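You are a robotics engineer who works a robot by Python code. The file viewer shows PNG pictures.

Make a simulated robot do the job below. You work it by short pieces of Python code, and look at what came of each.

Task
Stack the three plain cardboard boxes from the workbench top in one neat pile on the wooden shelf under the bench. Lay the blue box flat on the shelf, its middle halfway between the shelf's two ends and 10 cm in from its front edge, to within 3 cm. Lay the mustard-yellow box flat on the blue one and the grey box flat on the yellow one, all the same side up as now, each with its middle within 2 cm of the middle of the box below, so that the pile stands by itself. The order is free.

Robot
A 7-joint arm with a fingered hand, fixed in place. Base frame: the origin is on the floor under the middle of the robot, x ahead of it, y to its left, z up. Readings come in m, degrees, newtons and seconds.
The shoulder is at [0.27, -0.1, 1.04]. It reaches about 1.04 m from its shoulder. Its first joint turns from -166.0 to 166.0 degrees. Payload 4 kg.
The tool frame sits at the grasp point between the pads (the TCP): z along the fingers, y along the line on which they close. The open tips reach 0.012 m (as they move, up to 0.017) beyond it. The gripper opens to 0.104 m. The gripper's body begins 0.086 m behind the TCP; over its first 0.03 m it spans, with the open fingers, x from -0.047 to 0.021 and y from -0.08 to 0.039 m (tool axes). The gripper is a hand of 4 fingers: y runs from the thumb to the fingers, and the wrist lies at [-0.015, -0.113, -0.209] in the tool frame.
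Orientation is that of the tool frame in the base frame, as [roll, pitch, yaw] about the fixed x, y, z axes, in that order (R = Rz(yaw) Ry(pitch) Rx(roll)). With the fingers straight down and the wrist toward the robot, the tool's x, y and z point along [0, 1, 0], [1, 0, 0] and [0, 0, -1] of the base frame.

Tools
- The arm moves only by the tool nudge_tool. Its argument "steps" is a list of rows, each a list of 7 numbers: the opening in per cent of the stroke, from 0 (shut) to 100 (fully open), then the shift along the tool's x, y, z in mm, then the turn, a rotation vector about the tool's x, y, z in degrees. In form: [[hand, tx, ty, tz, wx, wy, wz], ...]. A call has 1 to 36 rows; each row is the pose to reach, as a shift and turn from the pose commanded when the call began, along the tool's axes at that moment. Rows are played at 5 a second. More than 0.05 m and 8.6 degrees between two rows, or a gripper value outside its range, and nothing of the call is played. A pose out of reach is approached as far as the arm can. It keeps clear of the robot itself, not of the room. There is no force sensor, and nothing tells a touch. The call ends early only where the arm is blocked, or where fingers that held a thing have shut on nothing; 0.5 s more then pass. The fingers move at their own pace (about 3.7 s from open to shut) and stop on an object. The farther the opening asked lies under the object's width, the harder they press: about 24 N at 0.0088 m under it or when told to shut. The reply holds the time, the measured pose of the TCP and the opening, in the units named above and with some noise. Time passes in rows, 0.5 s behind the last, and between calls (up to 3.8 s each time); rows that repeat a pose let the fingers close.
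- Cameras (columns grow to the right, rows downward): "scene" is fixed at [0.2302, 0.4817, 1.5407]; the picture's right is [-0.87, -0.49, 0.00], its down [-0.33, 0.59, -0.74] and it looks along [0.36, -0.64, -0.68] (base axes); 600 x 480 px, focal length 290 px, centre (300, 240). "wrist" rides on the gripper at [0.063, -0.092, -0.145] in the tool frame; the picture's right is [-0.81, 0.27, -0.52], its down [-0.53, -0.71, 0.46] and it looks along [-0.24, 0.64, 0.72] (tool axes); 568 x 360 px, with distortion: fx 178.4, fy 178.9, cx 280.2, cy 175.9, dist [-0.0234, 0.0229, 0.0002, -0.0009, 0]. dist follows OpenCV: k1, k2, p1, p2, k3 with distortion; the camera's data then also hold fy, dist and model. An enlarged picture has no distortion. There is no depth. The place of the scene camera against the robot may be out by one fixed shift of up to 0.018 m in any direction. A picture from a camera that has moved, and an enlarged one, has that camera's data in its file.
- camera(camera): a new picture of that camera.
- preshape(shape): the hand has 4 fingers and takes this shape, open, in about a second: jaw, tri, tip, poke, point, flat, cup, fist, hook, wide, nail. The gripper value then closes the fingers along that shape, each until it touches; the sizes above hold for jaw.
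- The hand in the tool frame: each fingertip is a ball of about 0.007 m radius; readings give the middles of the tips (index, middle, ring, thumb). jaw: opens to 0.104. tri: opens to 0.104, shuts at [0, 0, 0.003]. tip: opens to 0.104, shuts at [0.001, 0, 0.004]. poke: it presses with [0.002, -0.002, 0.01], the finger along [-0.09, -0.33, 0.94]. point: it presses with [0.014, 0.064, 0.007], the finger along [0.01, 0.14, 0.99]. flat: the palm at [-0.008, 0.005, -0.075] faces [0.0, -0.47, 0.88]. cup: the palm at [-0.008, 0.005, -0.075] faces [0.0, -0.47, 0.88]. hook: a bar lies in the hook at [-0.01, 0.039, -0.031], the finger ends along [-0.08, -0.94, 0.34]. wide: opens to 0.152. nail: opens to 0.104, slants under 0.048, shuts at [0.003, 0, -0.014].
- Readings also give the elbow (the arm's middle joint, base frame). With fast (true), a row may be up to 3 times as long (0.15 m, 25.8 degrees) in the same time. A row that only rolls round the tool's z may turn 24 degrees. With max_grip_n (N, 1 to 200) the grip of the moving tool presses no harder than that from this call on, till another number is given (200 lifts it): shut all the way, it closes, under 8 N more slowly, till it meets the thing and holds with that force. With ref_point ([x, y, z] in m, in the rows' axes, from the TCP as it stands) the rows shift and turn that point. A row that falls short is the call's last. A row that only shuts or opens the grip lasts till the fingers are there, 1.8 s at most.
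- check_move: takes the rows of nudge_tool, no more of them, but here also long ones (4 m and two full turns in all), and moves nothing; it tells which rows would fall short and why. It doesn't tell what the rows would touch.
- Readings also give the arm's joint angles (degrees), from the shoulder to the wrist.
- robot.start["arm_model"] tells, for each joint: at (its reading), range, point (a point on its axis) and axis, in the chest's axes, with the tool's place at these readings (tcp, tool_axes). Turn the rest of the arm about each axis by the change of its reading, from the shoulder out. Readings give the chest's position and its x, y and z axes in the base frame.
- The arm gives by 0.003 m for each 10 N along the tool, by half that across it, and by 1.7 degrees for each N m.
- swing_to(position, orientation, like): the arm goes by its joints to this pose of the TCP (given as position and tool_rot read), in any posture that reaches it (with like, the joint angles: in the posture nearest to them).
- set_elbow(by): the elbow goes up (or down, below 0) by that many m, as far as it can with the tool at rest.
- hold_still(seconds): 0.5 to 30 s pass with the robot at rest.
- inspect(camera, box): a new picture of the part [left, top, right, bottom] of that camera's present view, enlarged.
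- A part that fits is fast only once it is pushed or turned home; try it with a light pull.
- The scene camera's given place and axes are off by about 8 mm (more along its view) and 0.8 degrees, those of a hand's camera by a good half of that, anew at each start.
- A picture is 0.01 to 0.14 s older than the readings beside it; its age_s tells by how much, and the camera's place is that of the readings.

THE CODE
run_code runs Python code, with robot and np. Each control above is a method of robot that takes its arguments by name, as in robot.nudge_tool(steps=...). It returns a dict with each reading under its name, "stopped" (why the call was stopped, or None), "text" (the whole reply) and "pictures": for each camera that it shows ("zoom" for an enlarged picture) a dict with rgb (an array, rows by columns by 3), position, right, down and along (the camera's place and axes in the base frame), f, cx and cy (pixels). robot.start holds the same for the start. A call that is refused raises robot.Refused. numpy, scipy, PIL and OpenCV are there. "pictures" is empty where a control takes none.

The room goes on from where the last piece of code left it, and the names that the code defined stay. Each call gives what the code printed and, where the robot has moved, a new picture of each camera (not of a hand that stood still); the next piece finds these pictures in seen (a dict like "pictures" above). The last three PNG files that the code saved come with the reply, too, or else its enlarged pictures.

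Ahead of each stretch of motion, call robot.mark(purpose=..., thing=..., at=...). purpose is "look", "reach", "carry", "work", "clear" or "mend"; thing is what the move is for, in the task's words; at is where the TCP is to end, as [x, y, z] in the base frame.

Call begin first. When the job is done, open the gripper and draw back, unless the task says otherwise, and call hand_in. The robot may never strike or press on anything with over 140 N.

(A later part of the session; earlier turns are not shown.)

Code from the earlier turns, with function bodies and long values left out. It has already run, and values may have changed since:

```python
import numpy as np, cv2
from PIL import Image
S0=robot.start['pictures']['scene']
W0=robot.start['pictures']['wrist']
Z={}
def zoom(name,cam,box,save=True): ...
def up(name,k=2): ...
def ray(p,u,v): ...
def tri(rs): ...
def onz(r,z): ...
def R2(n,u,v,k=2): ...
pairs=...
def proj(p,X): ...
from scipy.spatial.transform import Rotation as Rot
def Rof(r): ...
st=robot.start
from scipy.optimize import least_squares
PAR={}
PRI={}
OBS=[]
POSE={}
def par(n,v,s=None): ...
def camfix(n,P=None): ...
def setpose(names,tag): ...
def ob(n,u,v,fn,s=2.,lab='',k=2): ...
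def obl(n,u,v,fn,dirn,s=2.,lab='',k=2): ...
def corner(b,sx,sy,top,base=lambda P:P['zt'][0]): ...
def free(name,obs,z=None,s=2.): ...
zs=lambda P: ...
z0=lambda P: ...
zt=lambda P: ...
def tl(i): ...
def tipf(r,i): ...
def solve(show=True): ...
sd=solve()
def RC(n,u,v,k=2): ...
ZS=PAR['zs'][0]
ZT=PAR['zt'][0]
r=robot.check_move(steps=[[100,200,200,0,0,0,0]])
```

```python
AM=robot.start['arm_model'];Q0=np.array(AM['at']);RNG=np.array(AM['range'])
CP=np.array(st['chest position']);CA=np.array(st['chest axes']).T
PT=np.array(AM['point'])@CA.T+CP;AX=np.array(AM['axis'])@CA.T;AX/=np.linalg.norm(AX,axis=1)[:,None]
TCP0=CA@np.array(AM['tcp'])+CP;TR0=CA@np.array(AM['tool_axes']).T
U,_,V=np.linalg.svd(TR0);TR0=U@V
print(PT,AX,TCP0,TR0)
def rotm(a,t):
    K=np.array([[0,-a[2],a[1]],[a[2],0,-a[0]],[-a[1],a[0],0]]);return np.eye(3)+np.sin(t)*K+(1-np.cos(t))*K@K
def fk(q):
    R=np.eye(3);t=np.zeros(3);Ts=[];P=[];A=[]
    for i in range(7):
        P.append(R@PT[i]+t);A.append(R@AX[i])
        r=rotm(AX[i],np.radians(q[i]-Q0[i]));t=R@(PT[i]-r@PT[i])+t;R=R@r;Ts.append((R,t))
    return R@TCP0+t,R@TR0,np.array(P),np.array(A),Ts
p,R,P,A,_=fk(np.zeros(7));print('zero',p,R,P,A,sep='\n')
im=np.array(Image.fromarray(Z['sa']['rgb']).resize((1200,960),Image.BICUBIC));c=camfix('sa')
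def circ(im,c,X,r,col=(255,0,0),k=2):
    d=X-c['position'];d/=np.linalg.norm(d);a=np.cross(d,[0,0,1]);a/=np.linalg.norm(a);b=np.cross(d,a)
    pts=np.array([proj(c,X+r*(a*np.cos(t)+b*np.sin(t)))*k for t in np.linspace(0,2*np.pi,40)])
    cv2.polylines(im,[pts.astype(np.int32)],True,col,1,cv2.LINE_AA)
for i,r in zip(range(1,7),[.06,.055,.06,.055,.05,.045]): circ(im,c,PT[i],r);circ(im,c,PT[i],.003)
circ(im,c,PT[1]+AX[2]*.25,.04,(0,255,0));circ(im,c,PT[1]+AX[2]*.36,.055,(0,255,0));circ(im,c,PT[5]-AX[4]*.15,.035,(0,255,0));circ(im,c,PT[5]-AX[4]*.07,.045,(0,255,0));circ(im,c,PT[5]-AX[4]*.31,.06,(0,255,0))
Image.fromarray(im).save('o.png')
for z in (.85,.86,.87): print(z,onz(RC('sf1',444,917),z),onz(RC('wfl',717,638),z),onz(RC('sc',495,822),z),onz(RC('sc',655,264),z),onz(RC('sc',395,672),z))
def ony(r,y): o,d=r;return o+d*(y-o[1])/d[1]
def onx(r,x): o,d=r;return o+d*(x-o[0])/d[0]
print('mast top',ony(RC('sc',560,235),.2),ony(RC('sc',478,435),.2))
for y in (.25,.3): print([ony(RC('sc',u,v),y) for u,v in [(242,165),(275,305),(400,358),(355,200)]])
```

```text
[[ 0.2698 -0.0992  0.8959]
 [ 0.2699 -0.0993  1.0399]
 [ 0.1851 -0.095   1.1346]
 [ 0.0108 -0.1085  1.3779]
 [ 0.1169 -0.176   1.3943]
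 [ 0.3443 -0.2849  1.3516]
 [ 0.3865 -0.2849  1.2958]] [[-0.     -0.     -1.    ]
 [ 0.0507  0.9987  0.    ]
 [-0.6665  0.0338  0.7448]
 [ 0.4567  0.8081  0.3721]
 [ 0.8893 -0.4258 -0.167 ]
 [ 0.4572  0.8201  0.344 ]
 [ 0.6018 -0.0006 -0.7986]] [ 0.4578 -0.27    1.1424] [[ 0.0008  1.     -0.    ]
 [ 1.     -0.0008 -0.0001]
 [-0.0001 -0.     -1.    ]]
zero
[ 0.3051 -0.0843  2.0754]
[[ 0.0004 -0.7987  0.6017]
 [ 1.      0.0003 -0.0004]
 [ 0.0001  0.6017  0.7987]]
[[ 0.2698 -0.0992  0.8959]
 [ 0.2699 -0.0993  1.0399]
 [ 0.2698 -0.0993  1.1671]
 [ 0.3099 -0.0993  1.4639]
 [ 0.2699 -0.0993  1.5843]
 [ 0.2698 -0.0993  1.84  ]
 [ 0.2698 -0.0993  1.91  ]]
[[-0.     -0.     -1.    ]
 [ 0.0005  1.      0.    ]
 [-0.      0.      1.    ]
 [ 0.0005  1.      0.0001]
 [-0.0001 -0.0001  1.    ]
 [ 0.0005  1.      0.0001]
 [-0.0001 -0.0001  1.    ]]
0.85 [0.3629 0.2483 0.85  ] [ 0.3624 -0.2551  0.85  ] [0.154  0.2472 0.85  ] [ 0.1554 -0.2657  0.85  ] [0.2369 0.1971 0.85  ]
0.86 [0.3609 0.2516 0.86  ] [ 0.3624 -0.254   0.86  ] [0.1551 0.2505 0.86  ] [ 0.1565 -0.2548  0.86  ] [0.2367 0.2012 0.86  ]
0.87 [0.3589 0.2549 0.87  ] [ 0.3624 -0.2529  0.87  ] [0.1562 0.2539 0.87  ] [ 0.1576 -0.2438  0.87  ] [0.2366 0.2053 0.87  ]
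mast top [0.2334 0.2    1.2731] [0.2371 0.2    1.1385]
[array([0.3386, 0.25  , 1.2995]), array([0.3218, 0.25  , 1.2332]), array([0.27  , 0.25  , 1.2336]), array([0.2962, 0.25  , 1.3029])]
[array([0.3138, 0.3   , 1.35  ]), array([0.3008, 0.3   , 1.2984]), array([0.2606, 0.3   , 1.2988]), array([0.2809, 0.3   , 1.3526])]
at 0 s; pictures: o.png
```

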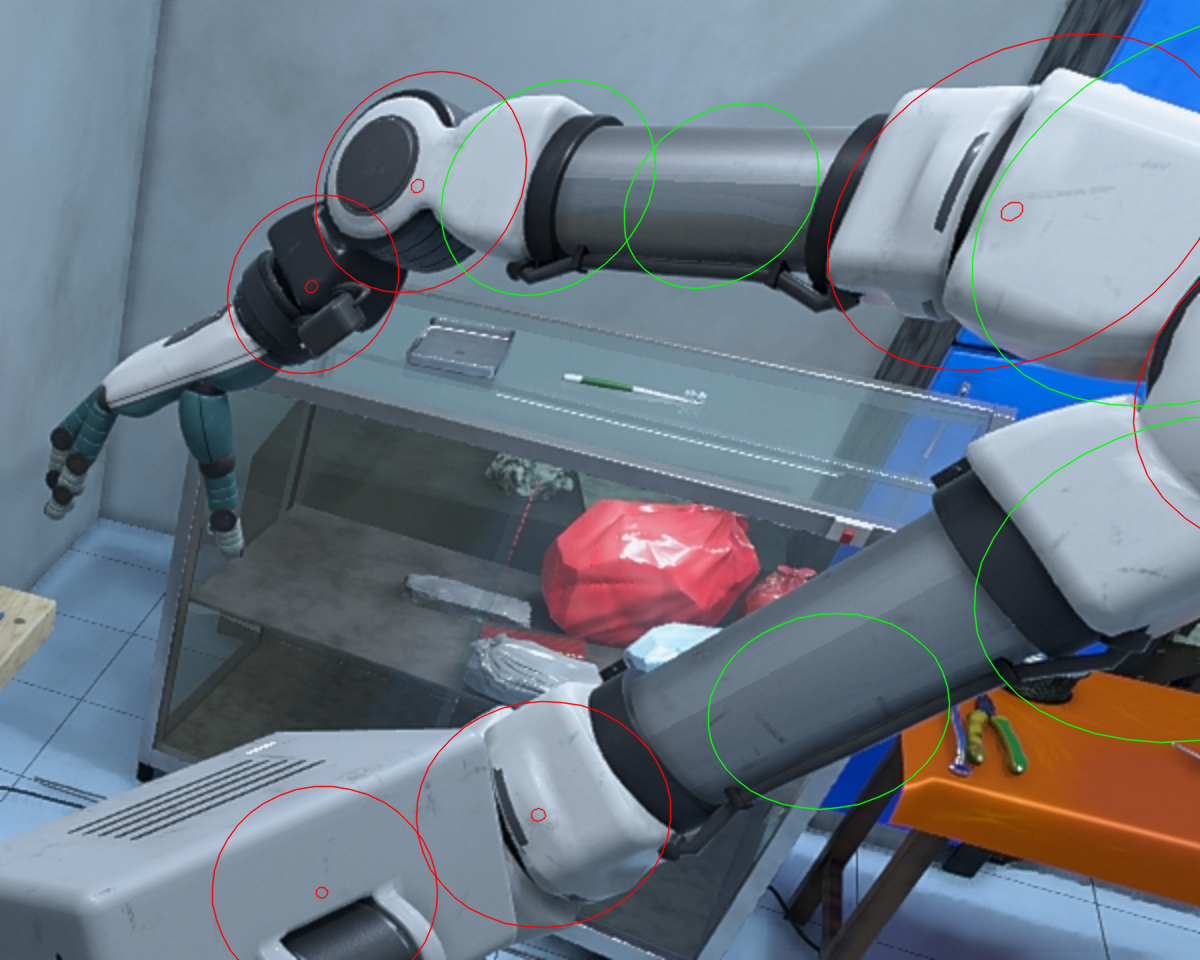

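```python
Q0=np.zeros(7)
PT=np.array([[.27,-.1,.896],[.27,-.1,1.04],[.27,-.1,1.167],[.31,-.1,1.464],[.27,-.1,1.5844],[.27,-.1,1.84],[.27,-.1,1.91]])
AX=np.array([[0,0,-1],[0,1,0],[0,0,1],[0,1,0],[0,0,1],[0,1,0],[0,0,1.]])
c37,s37=np.cos(np.radians(37)),np.sin(np.radians(37))
TCP0=np.array([.3053,-.085,2.0754]);TR0=np.array([[0,-c37,s37],[1,0,0],[0,s37,c37]])
QS=np.array(AM['at']);print(fk(QS)[:2])
# spheres: link index, centre at zero pose, radius
SP=[]
for z,r in [(1.12,.055),(1.167,.055),(1.22,.046),(1.26,.044),(1.30,.044),(1.34,.046),(1.38,.055),(1.42,.058)]: SP.append((2,[.27+(.015 if z>1.4 else 0),-.1,z],r,'upper'))
SP+= [(2,[.31,-.115,1.464],.056,'elbow'),(2,[.31,-.085,1.464],.056,'elbow'),(3,[.29,-.1,1.50],.06,'elbow')]
for z,r in [(1.54,.058),(1.585,.052),(1.62,.046),(1.66,.038),(1.70,.038),(1.74,.04),(1.775,.045),(1.81,.045),(1.84,.052)]: SP.append((4,[.27,-.1,z],r,'fore' if z<1.8 else 'wrist'))
SP+=[(5,[.27,-.1,1.88],.046,'w2'),(5,[.27,-.1,1.91],.044,'w2'),(6,[.27,-.1,1.935],.04,'w2')]
def T2Z(v): return TCP0+TR0@np.array(v)
for v,r,n in [([.06,-.103,-.158],.028,'cam'),([-.012,-.025,-.095],.037,'palm'),([.003,.012,-.075],.022,'palm'),([-.027,.012,-.075],.022,'palm')]: SP.append((6,T2Z(v),r,n))
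NA=len(SP)
for v,r,n in [([.01,.035,-.06],.014,'fing'),([-.034,.035,-.06],.014,'fing'),([.012,.058,-.03],.012,'fing'),([-.035,.058,-.03],.012,'fing'),([-.011,.064,-.03],.011,'fing'),([.006,.059,.003],.008,'fing'),([-.028,.06,0],.008,'fing'),([0,-.06,.002],.008,'fing'),([0,-.055,-.025],.011,'fing'),([.005,-.045,-.06],.016,'fing')]: SP.append((6,T2Z(v),r,n))
SL=np.array([s[0] for s in SP]);SC=np.array([s[1] for s in SP],float);SR=np.array([s[2] for s in SP]);SN=[s[3] for s in SP]
def spheres(q):
    Ts=fk(q)[4];Rs=np.array([t[0] for t in Ts]);ts=np.array([t[1] for t in Ts])
    return np.einsum('nij,nj->ni',Rs[SL],SC)+ts[SL]
ENV={'top':([.642,-.63,.808],[1.25,.87,.852]),'drawer':([.70,-.58,.685],[1.2,.82,.81]),'shelf':([.703,-.535,.19],[1.2,.776,.248]),
'hL':([.65,.37,.73],[.7,.53,.765]),'hR':([.65,-.29,.73],[.7,-.13,.765]),'plat':([.145,-.262,.81],[.371,.262,.86]),
'mast':([.2,.165,.86],[.275,.235,1.3]),'head':([.2,.08,1.22],[.36,.31,1.37]),'cart':([-.4,-.27,0],[.39,.27,.25]),'col':([.1,-.26,.2],[.36,.26,.82]),
'reel':([.67,-.27,.85],[.84,-.13,1.125]),'cup':([.935,.215,.85],[1.01,.29,.915])}
def sdbox(X,lo,hi):
    lo=np.array(lo);hi=np.array(hi);d=np.maximum(lo-X,X-hi)
    return np.linalg.norm(np.maximum(d,0),axis=-1)+np.minimum(d.max(-1),0)
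def clear(q,env=None,n=None):
    X=spheres(q)[:n or NA];best=(9,)
    for k,(lo,hi) in (env or ENV).items():
        d=sdbox(X,lo,hi)-SR[:len(X)];i=d.argmin()
        if d[i]<best[0]: best=(round(float(d[i]),3),SN[i],k)
    return best
def jac(q):
    p,R,P,A,_=fk(q);return p,R,np.vstack([np.cross(A,p-P).T,A.T])
# closed-form family of postures, by the elbow's swivel
SH=PT[1];WT=TR0.T@(PT[5]-TCP0);L1=np.hypot(.424,.04);L2=np.hypot(.376,.04)
def family(p,R,n=180):
    w=p+R@WT;v=w-SH;d=np.linalg.norm(v)
    c=(d*d-L1*L1-L2*L2)/(2*L1*L2)
    if abs(c)>1: return []
    out=[]
    q4=np.arccos(c)+np.arctan2(.04,.424)+np.arctan2(.04,.376)
    r4=rotm(AX[3],q4);v0=PT[3]-SH+r4@(PT[5]-PT[3]);u=v/d
    Ra=Rot.align_vectors([u],[v0/np.linalg.norm(v0)])[0].as_matrix()
    for ph in np.linspace(0,2*np.pi,n,endpoint=False):
        R3=rotm(u,ph)@Ra;Rw=(R3@r4).T@R@TR0.T
        for s in (1,-1):
            a=np.arctan2(s*R3[1,2],s*R3[0,2]);b=s*np.arccos(np.clip(R3[2,2],-1,1));g=np.arctan2(s*R3[2,1],-s*R3[2,0])
            for t in (1,-1):
                q=np.degrees([-a,b,g,q4,np.arctan2(t*Rw[1,2],t*Rw[0,2]),t*np.arccos(np.clip(Rw[2,2],-1,1)),np.arctan2(t*Rw[2,1],-t*Rw[2,0])])
                if (q>RNG[:,0]).all() and (q<RNG[:,1]).all(): out.append(q)
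    return out
def Rz(a): return rotm([0,0,1],np.radians(a))
def Ry(a): return rotm([0,1,0],np.radians(a))
def Rx(a): return rotm([1,0,0],np.radians(a))
def grip(s,th,yaw=0):
    y=np.array([0,s,0.]);z=np.array([np.sin(np.radians(th)),0,-np.cos(np.radians(th))])
    return Rz(yaw)@np.column_stack([np.cross(y,z),y,z])
import warnings;warnings.simplefilter('ignore')
q=family(*fk(QS)[:2])[3];print(q,fk(q)[0])
def marg(q): return np.minimum(q-RNG[:,0],RNG[:,1]-q).min()
for s,yaw in [(1,0),(1,-45),(1,-90),(-1,0),(-1,45),(-1,90)]:
  for lev in (0,2):
    for th in (0,15,30,45,60):
        p=np.array([.804,.12,.248+.068*lev+.046])+Rz(yaw)@[-.01,0,0];R=grip(s,th,yaw)
        F=[q for q in family(p,R,120) if q[1]>0]
        if not F: print(s,yaw,lev,th,'none');continue
        cs=[clear(q) for q in F];i=int(np.argmax([c[0] for c in cs]))
        print(s,yaw,lev,th,cs[i],F[i].round(0),'elbow',fk(F[i])[2][3].round(2),'nok',len(set(round(q[1],2) for q,c in zip(F,cs) if c[0]>.005)))
```

```text
(array([ 0.458 , -0.2706,  1.1424]), array([[ 0.0003,  1.    , -0.0001],
       [ 1.    , -0.0003, -0.0001],
       [-0.0001, -0.0001, -1.    ]]))
[-10.4956 -48.6566 -37.0007 137.01   -16.1652  50.0454 -18.0608] [ 0.458  -0.2706  1.1424]
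1 0 0 0 (-0.045, 'fore', 'drawer') [ -29.  118.  -36.   46.  114.   57. -143.] elbow [0.6  0.05 0.81] nok 0
1 0 0 15 (-0.01, 'elbow', 'top') [ -38.  117.  -38.   60.  140.   58. -167.] elbow [0.57 0.1  0.82] nok 0
1 0 0 30 (0.005, 'elbow', 'top') [-40. 117. -32.  67. 158.  60. 169.] elbow [0.56 0.12 0.82] nok 0
1 0 0 45 (0.005, 'elbow', 'top') [-36. 118. -22.  67. -12. -65. -37.] elbow [0.57 0.1  0.81] nok 0
1 0 0 60 none
1 0 2 0 (-0.048, 'fore', 'drawer') [ -52.  117.  -65.   76.  142.   86. -135.] elbow [0.53 0.17 0.83] nok 0
1 0 2 15 (-0.03, 'fore', 'drawer') [ -58.  116.  -60.   86.  154.   81. -150.] elbow [0.49 0.2  0.83] nok 0
1 0 2 30 (-0.001, 'upper', 'plat') [-62. 116. -53.  92. -12. -78.  13.] elbow [0.47 0.21 0.84] nok 0
1 0 2 45 (0.037, 'fore', 'top') [-58. 110. -40.  94.  -2. -78. -14.] elbow [0.5  0.21 0.86] nok 6
1 0 2 60 (0.037, 'upper', 'plat') [-56. 112. -33.  92.  10. -83. -32.] elbow [0.5  0.2  0.85] nok 6
1 -45 0 0 (0.016, 'fore', 'top') [ -45.  117.  -39.   65.  158.   47. -129.] elbow [0.54 0.14 0.82] nok 2
1 -45 0 15 (0.034, 'upper', 'plat') [-51. 116. -35.  69.  -3. -38.  29.] elbow [0.52 0.17 0.82] nok 5
1 -45 0 30 (0.038, 'upper', 'plat') [ -52.  115.  -27.   68. -156.   35.  171.] elbow [0.51 0.18 0.83] nok 8
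1 -45 0 45 (0.04, 'upper', 'plat') [ -48.  116.  -16.   63. -134.   45.  133.] elbow [0.52 0.16 0.82] nok 10
1 -45 0 60 none
1 -45 2 0 (-0.023, 'upper', 'plat') [ -66.  118.  -60.   90.  162.   66. -103.] elbow [0.45 0.22 0.82] nok 0
1 -45 2 15 (-0.002, 'wrist', 'drawer') [-67. 110. -49.  93. -12. -50.  55.] elbow [0.45 0.25 0.87] nok 0
1 -45 2 30 (0.03, 'wrist', 'drawer') [-64. 103. -37.  94.  10. -40.  16.] elbow [0.47 0.26 0.92] nok 8
1 -45 2 45 (0.05, 'elbow', 'plat') [ -62.  102.  -28.   91. -142.   41.  158.] elbow [0.48 0.25 0.92] nok 10
1 -45 2 60 (0.055, 'elbow', 'plat') [ -59.  104.  -20.   84. -123.   53.  128.] elbow [0.49 0.24 0.9 ] nok 11
1 -90 0 0 (0.034, 'fore', 'top') [-53. 115. -34.  66.  15. -19.  57.] elbow [0.51 0.18 0.83] nok 7
1 -90 0 15 (0.035, 'upper', 'plat') [-53. 115. -31.  59. -89.  12. 152.] elbow [0.51 0.18 0.83] nok 8
1 -90 0 30 (0.034, 'fore', 'top') [-49. 117. -22.  46. -59.  32. 104.] elbow [0.52 0.16 0.81] nok 8
1 -90 0 45 none
1 -90 0 60 none
1 -90 2 0 (-0.005, 'wrist', 'drawer') [-69. 108. -50.  91. 161.  30. -73.] elbow [0.44 0.26 0.88] nok 0
1 -90 2 15 (-0.004, 'wrist', 'drawer') [-70. 106. -47.  86. 145.  10. -69.] elbow [0.44 0.27 0.9 ] nok 0
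1 -90 2 30 (0.008, 'wrist', 'drawer') [-69. 105. -44.  77.  -6.  11.  71.] elbow [0.44 0.26 0.9 ] nok 2
1 -90 2 45 (0.021, 'fore', 'drawer') [-65. 107. -39.  65. -24.  32.  77.] elbow [0.46 0.25 0.89] nok 9
1 -90 2 60 (0.035, 'fore', 'top') [-57. 110. -26.  48. -44.  57.  76.] elbow [0.5  0.21 0.86] nok 12
-1 0 0 0 none
-1 0 0 15 (0.009, 'fore', 'top') [-41. 118. -12.  35. -32.  50. 166.] elbow [0.54 0.13 0.81] nok 2
-1 0 0 30 none
-1 0 0 45 none
-1 0 0 60 none
-1 0 2 0 (-0.032, 'fore', 'drawer') [-66. 117. -70.  62.  66.  64. 105.] elbow [0.45 0.22 0.83] nok 0
-1 0 2 15 (-0.015, 'fore', 'drawer') [-70. 111. -56.  71.  49.  43. 121.] elbow [0.43 0.25 0.87] nok 0
-1 0 2 30 (0.022, 'fore', 'drawer') [-66. 104. -37.  75.  -2.  27. 169.] elbow [0.45 0.26 0.91] nok 6
-1 0 2 45 (0.049, 'elbow', 'plat') [ -61.  103.  -24.   75.  -53.   36. -139.] elbow [0.48 0.25 0.91] nok 11
-1 0 2 60 (0.051, 'fore', 'top') [ -57.  106.  -15.   70.  -74.   53. -117.] elbow [0.5  0.23 0.88] nok 12
-1 45 0 0 (0.033, 'upper', 'plat') [-53. 116. -33.  55. -14.  20. 124.] elbow [0.51 0.18 0.83] nok 7
-1 45 0 15 (0.039, 'fore', 'top') [ -53.  114.  -28.   64.  -93.   14. -152.] elbow [0.51 0.18 0.83] nok 9
-1 45 0 30 (0.04, 'upper', 'plat') [ -50.  116.  -22.   68. -127.   31. -114.] elbow [0.52 0.17 0.82] nok 9
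-1 45 0 45 (0.014, 'elbow', 'top') [ -36.  118.   -8.   65. -144.   54. -112.] elbow [0.56 0.1  0.81] nok 2
-1 45 0 60 none
-1 45 2 0 (-0.013, 'wrist', 'drawer') [-71. 109. -53.  82.  71.  21.  53.] elbow [0.42 0.26 0.88] nok 0
-1 45 2 15 (0.013, 'wrist', 'drawer') [-68. 104. -42.  90. -13.  -8. 139.] elbow [0.45 0.27 0.91] nok 8
-1 45 2 30 (0.044, 'elbow', 'plat') [ -63.  103.  -34.   94. -150.   27.  -79.] elbow [0.47 0.25 0.91] nok 8
-1 45 2 45 (0.053, 'elbow', 'plat') [ -59.  105.  -28.   94. -143.   46.  -79.] elbow [0.49 0.23 0.89] nok 9
-1 45 2 60 (0.048, 'upper', 'plat') [ -55.  110.  -24.   89. -139.   63.  -76.] elbow [0.5  0.21 0.86] nok 8
-1 90 0 0 (0.034, 'fore', 'top') [-52. 115. -34.  68.  12. -21.  60.] elbow [0.52 0.18 0.83] nok 6
-1 90 0 15 (0.033, 'upper', 'plat') [-49. 118. -36.  69.   0. -37.  79.] elbow [0.53 0.15 0.81] nok 4
-1 90 0 30 (-0.004, 'elbow', 'top') [-36. 118. -28.  66.  -8. -51.  77.] elbow [0.57 0.09 0.81] nok 0
-1 90 0 45 none
-1 90 0 60 none
-1 90 2 0 (-0.005, 'wrist', 'drawer') [-69. 110. -51.  92. 162.  32. -74.] elbow [0.44 0.25 0.87] nok 0
-1 90 2 15 (0.003, 'wrist', 'drawer') [-65. 112. -50.  94. -10. -49. 106.] elbow [0.46 0.23 0.86] nok 0
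-1 90 2 30 (0.013, 'fore', 'drawer') [-58. 114. -48.  92.  -5. -64. 107.] elbow [0.49 0.21 0.85] nok 5
-1 90 2 45 (0.03, 'fore', 'top') [-52. 117. -46.  87.  -1. -77. 110.] elbow [0.52 0.17 0.82] nok 3
-1 90 2 60 (0.006, 'elbow', 'top') [-41. 118. -41.  79.  -3. -87. 109.] elbow [0.56 0.12 0.82] nok 1
at 0 s; pictures: none, as the robot has not moved
```

```python
p0=np.array(st['position']);Rst=Rof(st)
for nm,(u,v),xt in [('palm bulge',(410,541),.008),('idx base in',(355,535),.012),('idx pip in',(290,660),.012),('idx pip',(254,654),.019),('idx dip',(220,730),.016),('idx tip',(204,768),.007),('thumb in',(505,540),.005),('thumb in2',(552,650),.005),('thumb out',(640,630),.005),('thumb ip',(611,792),.008),('thumb tip',(628,859),0),('palm mid',(500,492),.01)]:
    X=ony(RC('sh',u,v),p0[1]+xt);print(nm,Rst.T@(X-p0))
for yaw in (-30,-45,-60,-75,-90):
  for lev,th in [(0,15),(0,25),(1,30),(2,30),(2,35),(2,42)]:
        p=np.array([.80,.12,.248+.068*lev+.044+.01])+Rz(yaw)@[-.008,0,0];R=grip(1,th,yaw)
        F=[q for q in family(p,R,360) if q[1]>0]
        if not F: print(yaw,lev,th,'none');continue
        cs=[clear(q) for q in F];i=int(np.argmax([c[0]-1e-6*abs(q[4]) for c,q in zip(cs,F)]))
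        ok=[q[0] for q,c in zip(F,cs) if c[0]>.008]
        print(yaw,lev,th,cs[i],F[i].round(0),'q1 range',(round(min(ok)),round(max(ok))) if ok else None)
```

```text
palm bulge [ 0.0081  0.0085 -0.071 ]
idx base in [ 0.0122  0.0217 -0.0713]
idx pip in [ 0.0121  0.035  -0.0355]
idx pip [ 0.0191  0.0424 -0.0382]
idx dip [ 0.0161  0.0508 -0.014 ]
idx tip [0.0071 0.0579 0.0023]
thumb in [ 0.0051 -0.0147 -0.075 ]
thumb in2 [ 0.005  -0.0311 -0.0503]
thumb out [ 0.005  -0.052  -0.0601]
thumb ip [ 0.0079 -0.0533 -0.0187]
thumb tip [-0.0001 -0.059   0.0021]
palm mid [ 0.0101 -0.013  -0.0883]
-30 0 15 (0.033, 'fore', 'top') [-50. 117. -39.  70. -13. -49.  28.] q1 range (-51, -46)
-30 0 25 (0.037, 'fore', 'top') [-51. 116. -33.  72.  -0. -46.   7.] q1 range (-55, -46)
-30 1 30 (0.04, 'upper', 'plat') [-58. 110. -35.  86.   4. -50.   7.] q1 range (-62, -52)
-30 2 30 (0.02, 'wrist', 'drawer') [-66. 106. -43.  97.  -0. -54.  20.] q1 range (-67, -57)
-30 2 35 (0.036, 'wrist', 'drawer') [-61. 102. -35.  97.   6. -53.   3.] q1 range (-68, -55)
-30 2 42 (0.049, 'fore', 'top') [-62. 103. -32.  96.  16. -53.  -9.] q1 range (-67, -53)
-45 0 15 (0.035, 'fore', 'top') [-52. 115. -36.  71.  -3. -39.  30.] q1 range (-56, -48)
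-45 0 25 (0.039, 'fore', 'top') [-53. 114. -30.  71.  14. -36.   6.] q1 range (-58, -47)
-45 1 30 (0.044, 'upper', 'plat') [-60. 108. -33.  84.  17. -38.   6.] q1 range (-65, -52)
-45 2 30 (0.025, 'wrist', 'drawer') [-67. 103. -40.  95.   8. -40.  21.] q1 range (-68, -56)
-45 2 35 (0.039, 'elbow', 'plat') [-65. 102. -35.  95.  18. -39.   6.] q1 range (-69, -54)
-45 2 42 (0.051, 'fore', 'top') [-63. 100. -30.  93.  32. -41. -15.] q1 range (-69, -52)
-60 0 15 (0.037, 'upper', 'plat') [-54. 114. -33.  70.  10. -29.  30.] q1 range (-58, -49)
-60 0 25 (0.04, 'fore', 'top') [-54. 113. -28.  68.  35. -26.  -3.] q1 range (-59, -48)
-60 1 30 (0.045, 'fore', 'top') [-60. 106. -31.  80.  36. -26.  -2.] q1 range (-66, -53)
-60 2 30 (0.024, 'wrist', 'drawer') [-68. 102. -38.  92.  20. -25.  20.] q1 range (-70, -56)
-60 2 35 (0.035, 'wrist', 'drawer') [-67. 101. -35.  90.  37. -24.  -0.] q1 range (-70, -55)
-60 2 42 (0.051, 'fore', 'drawer') [-64. 100. -29.  88.  58. -29. -29.] q1 range (-70, -53)
-75 0 15 (0.036, 'upper', 'plat') [-55. 114. -32.  67.  31. -18.  21.] q1 range (-59, -49)
-75 0 25 (0.038, 'fore', 'top') [-54. 113. -27.  63.  72. -20. -29.] q1 range (-59, -48)
-75 1 30 (0.043, 'fore', 'top') [-61. 107. -31.  75.  75. -17. -29.] q1 range (-66, -54)
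-75 2 30 (0.016, 'wrist', 'drawer') [-69. 103. -41.  86.  45.  -9.   9.] q1 range (-70, -58)
-75 2 35 (0.025, 'wrist', 'drawer') [-67. 101. -36.  84.  82. -14. -36.] q1 range (-70, -57)
-75 2 42 (0.036, 'fore', 'drawer') [-65. 101. -32.  80. -78.  22. 119.] q1 range (-70, -56)
-90 0 15 (0.037, 'upper', 'plat') [-54. 114. -31.  62.  84. -11. -20.] q1 range (-59, -49)
-90 0 25 (0.037, 'upper', 'plat') [-53. 115. -28.  55. -59.  21. 114.] q1 range (-58, -48)
-90 1 30 (0.037, 'fore', 'drawer') [-60. 108. -34.  67. -45.  19. 103.] q1 range (-64, -54)
-90 2 30 (0.004, 'wrist', 'drawer') [-70. 105. -45.  79.   2.  10.  65.] q1 range None
-90 2 35 (0.01, 'wrist', 'drawer') [-69. 105. -42.  76. -15.  17.  76.] q1 range (-69, -67)
-90 2 42 (0.016, 'fore', 'drawer') [-67. 105. -40.  70. -23.  27.  79.] q1 range (-68, -62)
at 0 s; pictures: none, as the robot has not moved
```

```python
zoom('sh2','scene',[328,118,390,170]);up('sh2')
zoom('wf2','wrist',[265,125,360,190]);up('wf2');setpose(['wf2'],'0')
for nm,a,b in [('thumb ip',('sh',611,792),('wr',605,642)),('idx pip',('sh',254,654),('wf',564,60)),('idx dip',('sh',220,730),('wf',520,95))]:
    X,e=tri([RC(*a),RC(*b)]);print(nm,Rst.T@(X-p0),e)
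```

```text
sh2 (480, 600, 3) {'position': array([0.2302, 0.4817, 1.5407]), 'right': array([-0.8734, -0.4869,  0.    ]), 'down': array([-0.3297,  0.5914, -0.7359]), 'along': array([ 0.3583, -0.6427, -0.6771]), 'f': 2676.9, 'cx': -244.6, 'cy': 1126.2, 'age_s': 0.053}
wf2 (357, 568, 3) {'position': array([ 0.3663, -0.2106,  1.2863]), 'right': array([ 0.2745, -0.8112,  0.5164]), 'down': array([-0.7145, -0.5314, -0.4551]), 'along': array([ 0.6435, -0.244 , -0.7255]), 'f': 978.8, 'cx': 105.2, 'cy': 279.8, 'age_s': 0.036}
thumb ip [ 0.0105 -0.0541 -0.0199] [np.float64(0.0001805401358366165), np.float64(0.00018054013583673745)]
idx pip [ 0.0158  0.0435 -0.0364] [np.float64(0.0002612331906195887), np.float64(0.0002612331906198341)]
idx dip [ 0.0142  0.0515 -0.0129] [np.float64(0.00014812772511829685), np.float64(0.0001481277251180397)]
at 0 s; pictures: sh2.png, wf2.png
```

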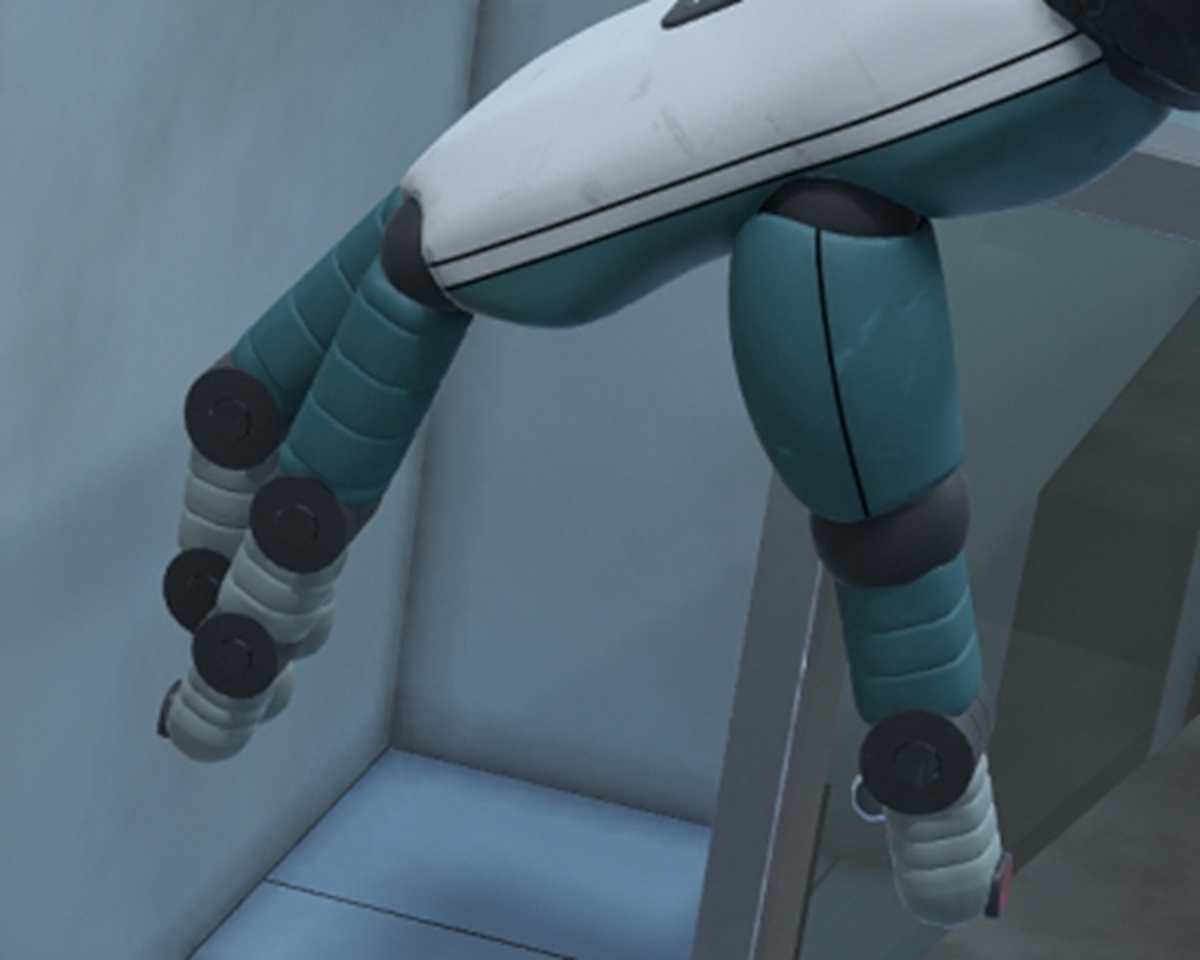

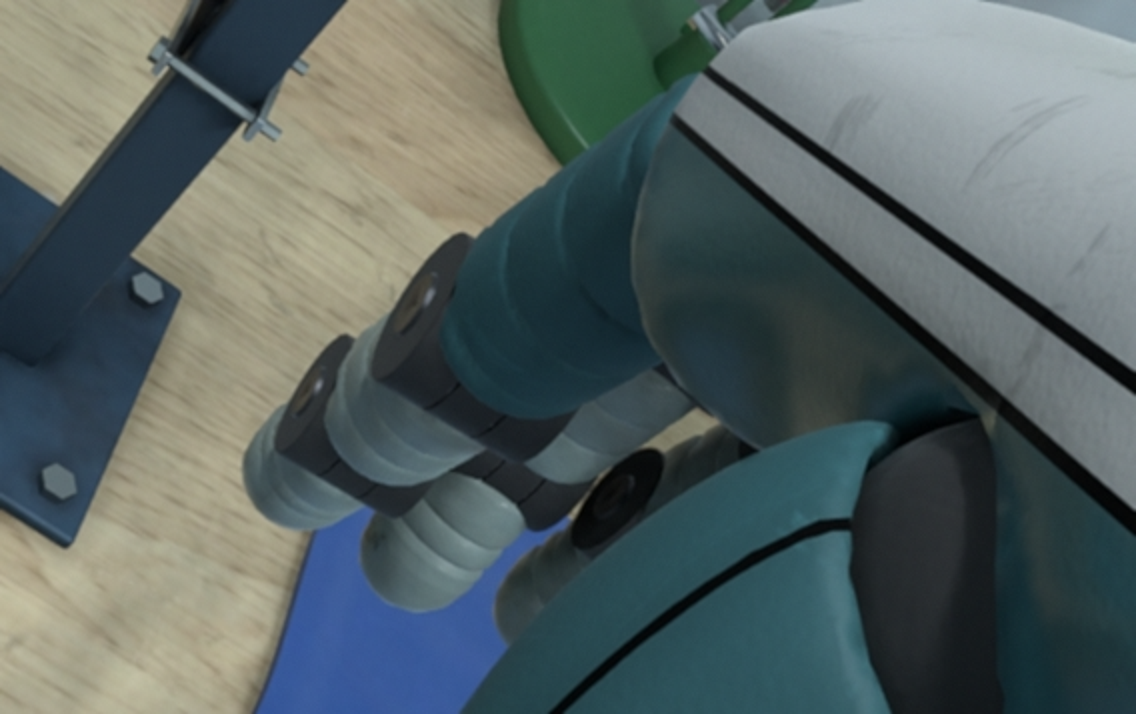

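```python
for z in (1.30,1.32): print(z,[onz(RC('sc',u,v),z)[:2] for u,v in [(242,163),(355,195),(500,58),(660,57)]])
print([onz(RC('sc',u,v),1.273)[:2] for u,v in [(515,275),(605,220)]])
ENV['head']=([.2,.09,1.22],[.34,.28,1.33])
import time
L,W,H=PAR['dim']
BP=np.array([[a*L/2,b*W/2,c] for a in(-1,-.5,0,.5,1) for b in(-1,0,1) for c in (0,-H/2,-H)])
def boxpts(p,R,th,off=.006,d=.019):
    Rb=R@grip(1,th).T
    return p+(BP+[off,0,d])@Rb.T
def benchbox(n):
    x,y,a=PAR[n];return ([x-L/2,y-W/2,ZT],[x+L/2,y+W/2,ZT+H])
def dists(q,th,env):
    p,R,P,A,Ts=fk(q);Rs=np.array([t[0] for t in Ts]);ts=np.array([t[1] for t in Ts])
    X=np.vstack([np.einsum('nij,nj->ni',Rs[SL],SC)+ts[SL],boxpts(p,R,th)]);r=np.r_[SR,np.zeros(len(BP))]
    lo=np.array([e[0] for e in env.values()])[:,None];hi=np.array([e[1] for e in env.values()])[:,None]
    return sdbox(X[None],lo,hi)-r,p,R
def mnik(q,p,R,w=np.ones(7),it=30):
    q=np.array(q,float)
    for _ in range(it):
        pc,Rc,J=jac(q);e=np.r_[p-pc,Rot.from_matrix(R@Rc.T).as_rotvec()]
        if np.abs(e).max()<1e-5: break
        dq=w*(J.T@np.linalg.solve((J*w)@J.T+1e-6*np.eye(6),e));m=np.abs(dq).max()
        if m>.03: dq*=.03/m
        q+=np.degrees(dq)
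    return q
from scipy.interpolate import CubicSpline,PchipInterpolator
def path(wps,n=60):
    wps=np.array(wps,float);s=np.r_[0,np.cumsum(np.sqrt(np.linalg.norm(np.diff(wps[:,:3],axis=0),axis=1)))]
    return PchipInterpolator(s,wps)(np.linspace(0,s[-1],n))
def report(qs,th,env,every=3,held=True):
    ks=list(env)
    for i,q in enumerate(qs):
        if i%every and i!=len(qs)-1: continue
        D,p,R=dists(q,th,env);out=[]
        for sl in (slice(0,NA),slice(NA,None if held else len(SP))):
            d=D[:,sl];a,b=np.unravel_index(d.argmin(),d.shape);b+=sl.start
            out.append('%.3f %s-%s'%(d.min(),SN[b] if b<len(SN) else 'box',ks[a]))
        print(i,p.round(3),q.round(0),fk(q)[2][3].round(2),*out)
th=20
pe=np.array([.80,.12,ZS+H-.019])+Rz(-50)@[-.006,0,0]
F=[q for q in family(pe,grip(1,th,-50),360) if q[1]>0 and q[5]<0];qe=max(F,key=lambda q:clear(q)[0])
wps=[[.751,.201,.901,0],[.745,.201,.93,0],[.66,.23,1.0,-3],[.56,.34,.99,-25],[.535,.39,.87,-45],[.545,.38,.73,-50],[.59,.32,.55,-50],[.68,.21,.38,-50],[pe[0]-.01,pe[1]+.01,pe[2]+.025,-50],[*pe,-50]]
q=qe;qs=[]
for w in path(wps)[::-1]:
    q=mnik(q,w[:3],grip(1,th,w[3]));qs.append(q)
env=dict(ENV,Y=benchbox('Y'),G=benchbox('G'))
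report(qs[::-1],th,env)
```

```text
1.3 [array([0.3389, 0.2496]), array([0.298 , 0.2449]), array([0.2785, 0.1428]), array([0.2228, 0.1101])]
1.32 [array([0.329 , 0.2695]), array([0.2918, 0.2652]), array([0.274 , 0.1722]), array([0.2233, 0.1424])]
[array([0.2422, 0.227 ]), array([0.2208, 0.1839])]
0 [0.751 0.201 0.901] [ 17.  38.  51. 121. -18.   2. -59.] [ 0.55 -0.15  1.36] 0.066 palm-Y -0.000 box-top
3 [0.746 0.201 0.927] [ 19.  36.  55. 121. -17.   5. -58.] [ 0.53 -0.16  1.37] 0.084 palm-G 0.019 fing-G
6 [0.718 0.208 0.966] [ 23.  30.  61. 123. -14.   7. -56.] [ 0.49 -0.16  1.4 ] 0.111 palm-G 0.034 box-G
9 [0.67  0.225 0.998] [ 24.  22.  67. 127.  -9.   6. -51.] [ 0.44 -0.14  1.43] 0.137 palm-G 0.034 box-G
12 [0.625 0.258 0.999] [  7.  13.  54. 130.  -4.   2. -43.] [ 0.39 -0.08  1.45] 0.105 fore-head 0.030 box-G
15 [0.58  0.311 0.995] [-82.  11. -29. 129.   4.   1. -28.] [0.31 0.01 1.45] 0.014 fore-head 0.026 box-G
18 [0.555 0.349 0.984] [-112.   22.  -56.  125.   11.    4.  -16.] [0.24 0.08 1.43] -0.035 fore-head 0.031 box-G
21 [0.541 0.377 0.934] [-115.   35.  -58.  122.   19.    5.   -6.] [0.19 0.15 1.37] -0.084 fore-head 0.034 box-top
24 [0.535 0.39  0.87 ] [-114.   46.  -55.  119.   26.    5.    1.] [0.17 0.2  1.32] -0.075 fore-head 0.015 box-top
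27 [0.537 0.388 0.813] [-111.   52.  -50.  119.   29.    1.    4.] [0.17 0.24 1.28] -0.057 elbow-head 0.015 box-top
30 [0.543 0.383 0.754] [-107.   58.  -44.  118.   31.   -4.    7.] [0.19 0.27 1.24] -0.057 elbow-head 0.030 box-hL
33 [0.551 0.373 0.692] [-102.   63.  -38.  116.   32.  -10.    8.] [0.21 0.29 1.2 ] -0.063 upper-mast 0.028 fing-hL
36 [0.566 0.352 0.626] [-96.  70. -32. 114.  30. -18.  11.] [0.25 0.31 1.15] -0.072 upper-mast 0.047 fing-hL
39 [0.586 0.325 0.562] [-90.  77. -28. 111.  28. -24.  13.] [0.29 0.32 1.1 ] -0.058 upper-mast 0.083 fing-drawer
42 [0.609 0.294 0.499] [-85.  85. -26. 107.  26. -29.  14.] [0.33 0.32 1.04] -0.029 upper-mast 0.117 fing-drawer
45 [0.639 0.255 0.436] [-79.  94. -25. 101.  24. -34.  16.] [0.37 0.31 0.98] 0.003 upper-mast 0.139 box-shelf
48 [0.673 0.217 0.387] [-73. 101. -26.  94.  21. -36.  16.] [0.41 0.29 0.93] 0.010 elbow-plat 0.090 box-shelf
51 [0.718 0.18  0.357] [-66. 105. -28.  88.  16. -37.  17.] [0.45 0.26 0.89] 0.017 elbow-plat 0.060 box-shelf
54 [0.769 0.147 0.335] [-58. 109. -30.  80.  11. -36.  18.] [0.49 0.22 0.87] 0.043 upper-plat 0.038 box-shelf
57 [0.792 0.129 0.312] [-54. 113. -31.  74.   9. -34.  18.] [0.51 0.19 0.85] 0.034 fore-top 0.015 box-shelf
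59 [0.796 0.125 0.297] [-53. 115. -32.  70.  10. -33.  17.] [0.51 0.18 0.83] 0.038 upper-plat -0.000 box-shelf
at 0 s; pictures: none, as the robot has not moved
```

```python
from scipy.spatial.transform import Slerp
CMD=[np.array([.458,-.271,1.142]),grip(1,0,-90)]
def rows_of(poses,g):
    p0,R0=CMD;g=np.broadcast_to(g,len(poses))
    return [[float(gg),*map(float,R0.T@(p-p0)*1000),*map(float,Rot.from_matrix(R0.T@R).as_rotvec(degrees=True))] for (p,R),gg in zip(poses,g)]
def sim(q,poses,w=np.ones(7)):
    qs=[]
    for p,R in poses: q=mnik(q,p,R,w,60);qs.append(q)
    return qs
wp=path([[.458,-.271,1.142,-90,0],[.58,-.06,1.11,-55,6],[.69,.14,1.04,-12,16],[.727,.202,.965,0,20]],20)
poses=[(w[:3],grip(1,w[4],w[3])) for w in wp]
env=dict(ENV,Y=benchbox('Y'),G=benchbox('G'),B=benchbox('B'))
report(sim(QS,poses),20,env,1,False)
print(robot.check_move(steps=rows_of(poses[1:],100))['text'])
p2=[(w[:3],grip(1,20,w[3])) for w in path(wps,22)]
print(robot.check_move(steps=rows_of(poses[1::2]+p2,100))['text'])
```

```text
0 [ 0.458 -0.271  1.142] [  3. -42. -34. 137.  -2.  48. -35.] [ 0.01 -0.11  1.38] 0.150 upper-head 0.145 fing-reel
1 [ 0.476 -0.241  1.14 ] [  0. -41. -30. 138.  -0.  47. -34.] [ 0.02 -0.12  1.38] 0.153 upper-head 0.125 fing-reel
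2 [ 0.493 -0.212  1.137] [ -2. -40. -27. 140.   1.  45. -34.] [ 0.02 -0.13  1.39] 0.156 upper-head 0.106 fing-reel
3 [ 0.51  -0.182  1.133] [ -6. -39. -24. 140.   3.  43. -34.] [ 0.03 -0.14  1.39] 0.143 palm-reel 0.087 fing-reel
4 [ 0.527 -0.153  1.128] [ -9. -37. -22. 141.   5.  40. -35.] [ 0.05 -0.15  1.4 ] 0.125 palm-reel 0.069 fing-reel
5 [ 0.544 -0.124  1.123] [-13. -34. -20. 141.   6.  38. -36.] [ 0.07 -0.16  1.41] 0.108 palm-reel 0.052 fing-reel
6 [ 0.56  -0.095  1.117] [-18. -31. -19. 141.   8.  35. -37.] [ 0.09 -0.17  1.42] 0.093 palm-reel 0.049 fing-reel
7 [ 0.577 -0.066  1.111] [-22. -28. -19. 140.  10.  32. -40.] [ 0.12 -0.18  1.43] 0.089 palm-reel 0.066 fing-reel
8 [ 0.593 -0.036  1.105] [-28. -24. -20. 139.  12.  30. -44.] [ 0.15 -0.18  1.44] 0.097 palm-reel 0.096 fing-reel
9 [ 0.61  -0.005  1.097] [-35. -20. -22. 138.  15.  27. -49.] [ 0.19 -0.18  1.45] 0.113 palm-reel 0.122 fing-reel
10 [0.627 0.026 1.088] [-43. -16. -27. 136.  20.  25. -57.] [ 0.22 -0.17  1.46] 0.126 palm-reel 0.126 fing-reel
11 [0.644 0.057 1.078] [-51. -12. -33. 134.  28.  24. -69.] [ 0.25 -0.15  1.46] 0.140 w2-reel 0.138 fing-reel
12 [0.66  0.086 1.067] [-59.  -7. -39. 131.  39.  24. -84.] [ 0.28 -0.13  1.46] 0.150 w2-reel 0.136 fing-B
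13 [0.674 0.112 1.056] [-62.  -1. -42. 129.  51.  27. -99.] [ 0.3  -0.09  1.46] 0.134 fore-head 0.123 fing-B
14 [0.687 0.134 1.044] [ -61.    4.  -42.  127.   60.   29. -110.] [ 0.32 -0.06  1.46] 0.118 fore-head 0.111 fing-B
15 [0.697 0.152 1.031] [ -60.    8.  -41.  126.   66.   32. -119.] [ 0.34 -0.04  1.46] 0.102 upper-head 0.098 fing-B
16 [0.706 0.168 1.016] [ -58.   12.  -39.  124.   72.   34. -126.] [ 0.35 -0.01  1.45] 0.083 upper-head 0.084 fing-B
17 [0.714 0.182 1.   ] [ -57.   15.  -37.  123.   77.   35. -132.] [0.37 0.01 1.44] 0.066 upper-head 0.068 fing-B
18 [0.721 0.193 0.983] [ -56.   18.  -36.  123.   81.   36. -138.] [0.38 0.02 1.43] 0.051 upper-head 0.051 fing-B
19 [0.727 0.202 0.965] [ -54.   21.  -34.  122.   85.   37. -143.] [0.4  0.04 1.42] 0.038 upper-head 0.035 fing-B
every row is in reach
fingertips at the last pose, as now bent (base frame): [[0.723, 0.26, 0.961], [0.739, 0.261, 0.965], [0.754, 0.261, 0.975], [0.728, 0.143, 0.964]]
would fall short: row 17, 18, 19, 20, 21, 22, 23, 24 (row 17: the arm would meet the robot's body; short by 0.006 m and 1.0 degrees; another posture of the arm reaches the last pose)
fingertips at the last pose, as now bent (base frame): [[0.838, 0.166, 0.292], [0.849, 0.154, 0.297], [0.858, 0.142, 0.307], [0.752, 0.086, 0.295]]
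at 0 s; pictures: scene, wrist
```

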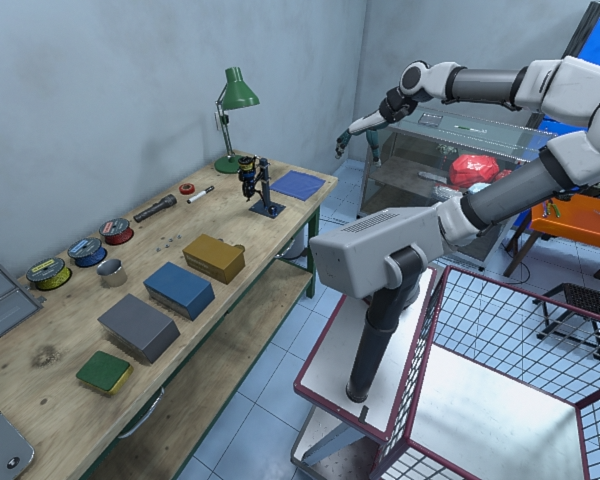

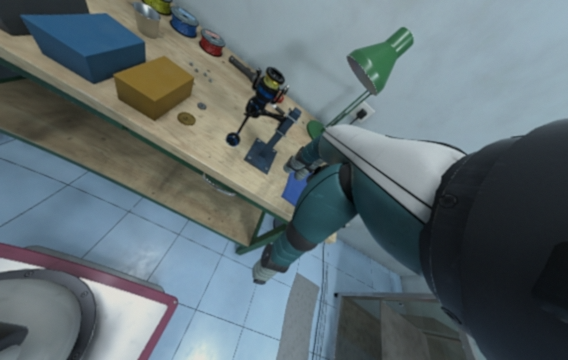

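```python
LOG=[]
def show(r):
    LOG.append(r);print({k:r.get(k) for k in ('stopped','clock','position','tool_rot','finger_gap','fingertips','joint angles','elbow')})
    ex=[k for k in r if k not in ('stopped','clock','position','tool_rot','finger_gap','fingertips','joint angles','elbow','text','pictures','shape','chest position','chest axes')]
    if ex or r['stopped']: print(r['text'])
def go(poses,g,**kw):
    r=robot.nudge_tool(steps=rows_of(poses,g),**kw);CMD[:]=[np.array(poses[-1][0]),poses[-1][1]];show(r);return r
robot.mark(purpose='reach',thing='blue box',at=[.751,.201,.901])
r=robot.preshape(shape='wide');show(r)
qa=np.array(r['joint angles'])
r=go(poses[1:10],np.linspace(98,84,9))
print('min-norm',sim(qa,poses[1:10])[-1].round(1),CMD[0],Rot.from_matrix(CMD[1]).as_euler('xyz',degrees=True),fk(r['joint angles'])[0])
```

```text
{'stopped': None, 'clock': 0.9, 'position': [0.4598, -0.2713, 1.1403], 'tool_rot': [-179.9, -0.1, 89.9], 'finger_gap': 0.1459, 'fingertips': [[0.0059, 0.0822, -0.0128], [-0.0108, 0.0796, -0.0109], [-0.0282, 0.0785, -0.0125], [0.0005, -0.0818, -0.0141]], 'joint angles': [2.9, -41.8, -33.9, 137.1, -1.7, 48.0, -34.8], 'elbow': [0.011, -0.1097, 1.3777]}
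{'stopped': None, 'clock': 3.8, 'position': [0.6116, -0.0052, 1.0972], 'tool_rot': [180.0, 8.3, 136.1], 'finger_gap': 0.1291, 'fingertips': [[0.0062, 0.0694, -0.0047], [-0.0109, 0.0707, -0.0038], [-0.0268, 0.0723, -0.0061], [-0.0003, -0.0711, -0.0049]], 'joint angles': [-34.3, -20.6, -21.9, 137.4, 14.8, 27.6, -48.6], 'elbow': [0.1826, -0.1764, 1.4494]}
clock: 3.8
position: [0.6116, -0.0052, 1.0972]
tool_rot: [180.0, 8.3, 136.1]
finger_gap: 0.1291
shape: wide
fingertips: [[0.0062, 0.0694, -0.0047], [-0.0109, 0.0707, -0.0038], [-0.0268, 0.0723, -0.0061], [-0.0003, -0.0711, -0.0049]]
joint angles: [-34.3, -20.6, -21.9, 137.4, 14.8, 27.6, -48.6]
elbow: [0.1826, -0.1764, 1.4494]
joints allow a turn about the tool's z of: [90.0, -140.0]
chest position: [0.2713, -0.0001, 1.0389]
chest axes: [[1.0, 0.0001, -0.0013], [-0.0001, 1.0, 0.0009], [0.0013, -0.0009, 1.0]]
min-norm [-34.6 -20.4 -22.4 137.7  15.3  27.1 -49.2] [ 0.6102 -0.0054  1.0969] [180.       8.2854 136.0535] [ 0.6096 -0.005   1.0996]
at 4 s; pictures: scene, wrist
```

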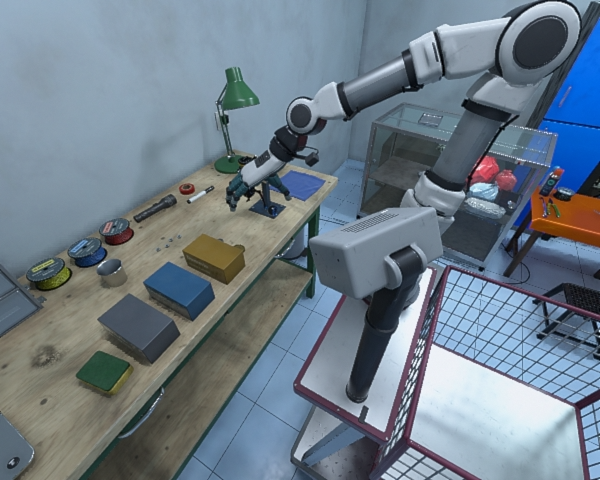

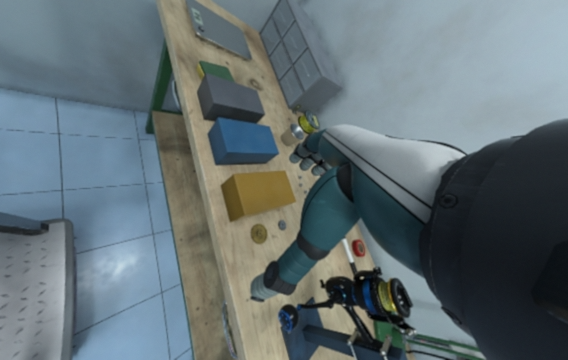

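```python
r1=r
zoom('w1a','wrist',[150,55,330,175]);up('w1a')
zoom('w1b','wrist',[160,140,340,255]);up('w1b')
zoom('w1c','wrist',[60,90,220,290]);up('w1c')
setpose(['w1a','w1b','w1c'],'1')
```

```text
w1a (357, 568, 3) {'position': array([ 0.4891, -0.0156,  1.2338]), 'right': array([ 0.7155, -0.3071,  0.6276]), 'down': array([-0.0687, -0.9248, -0.3744]), 'along': array([ 0.6953,  0.2248, -0.6827]), 'f': 528.9, 'cx': 403.3, 'cy': 359.9, 'age_s': 0.043}
w1b (357, 568, 3) {'position': array([ 0.4891, -0.0156,  1.2338]), 'right': array([ 0.7155, -0.3071,  0.6276]), 'down': array([-0.0687, -0.9248, -0.3744]), 'along': array([ 0.6953,  0.2248, -0.6827]), 'f': 553.2, 'cx': 377.8, 'cy': 111.5, 'age_s': 0.043}
w1c (357, 568, 3) {'position': array([ 0.4891, -0.0156,  1.2338]), 'right': array([ 0.7155, -0.3071,  0.6276]), 'down': array([-0.0687, -0.9248, -0.3744]), 'along': array([ 0.6953,  0.2248, -0.6827]), 'f': 318.0, 'cx': 530.3, 'cy': 153.4, 'age_s': 0.043}
at 4 s; pictures: w1a.png, w1b.png, w1c.png
```

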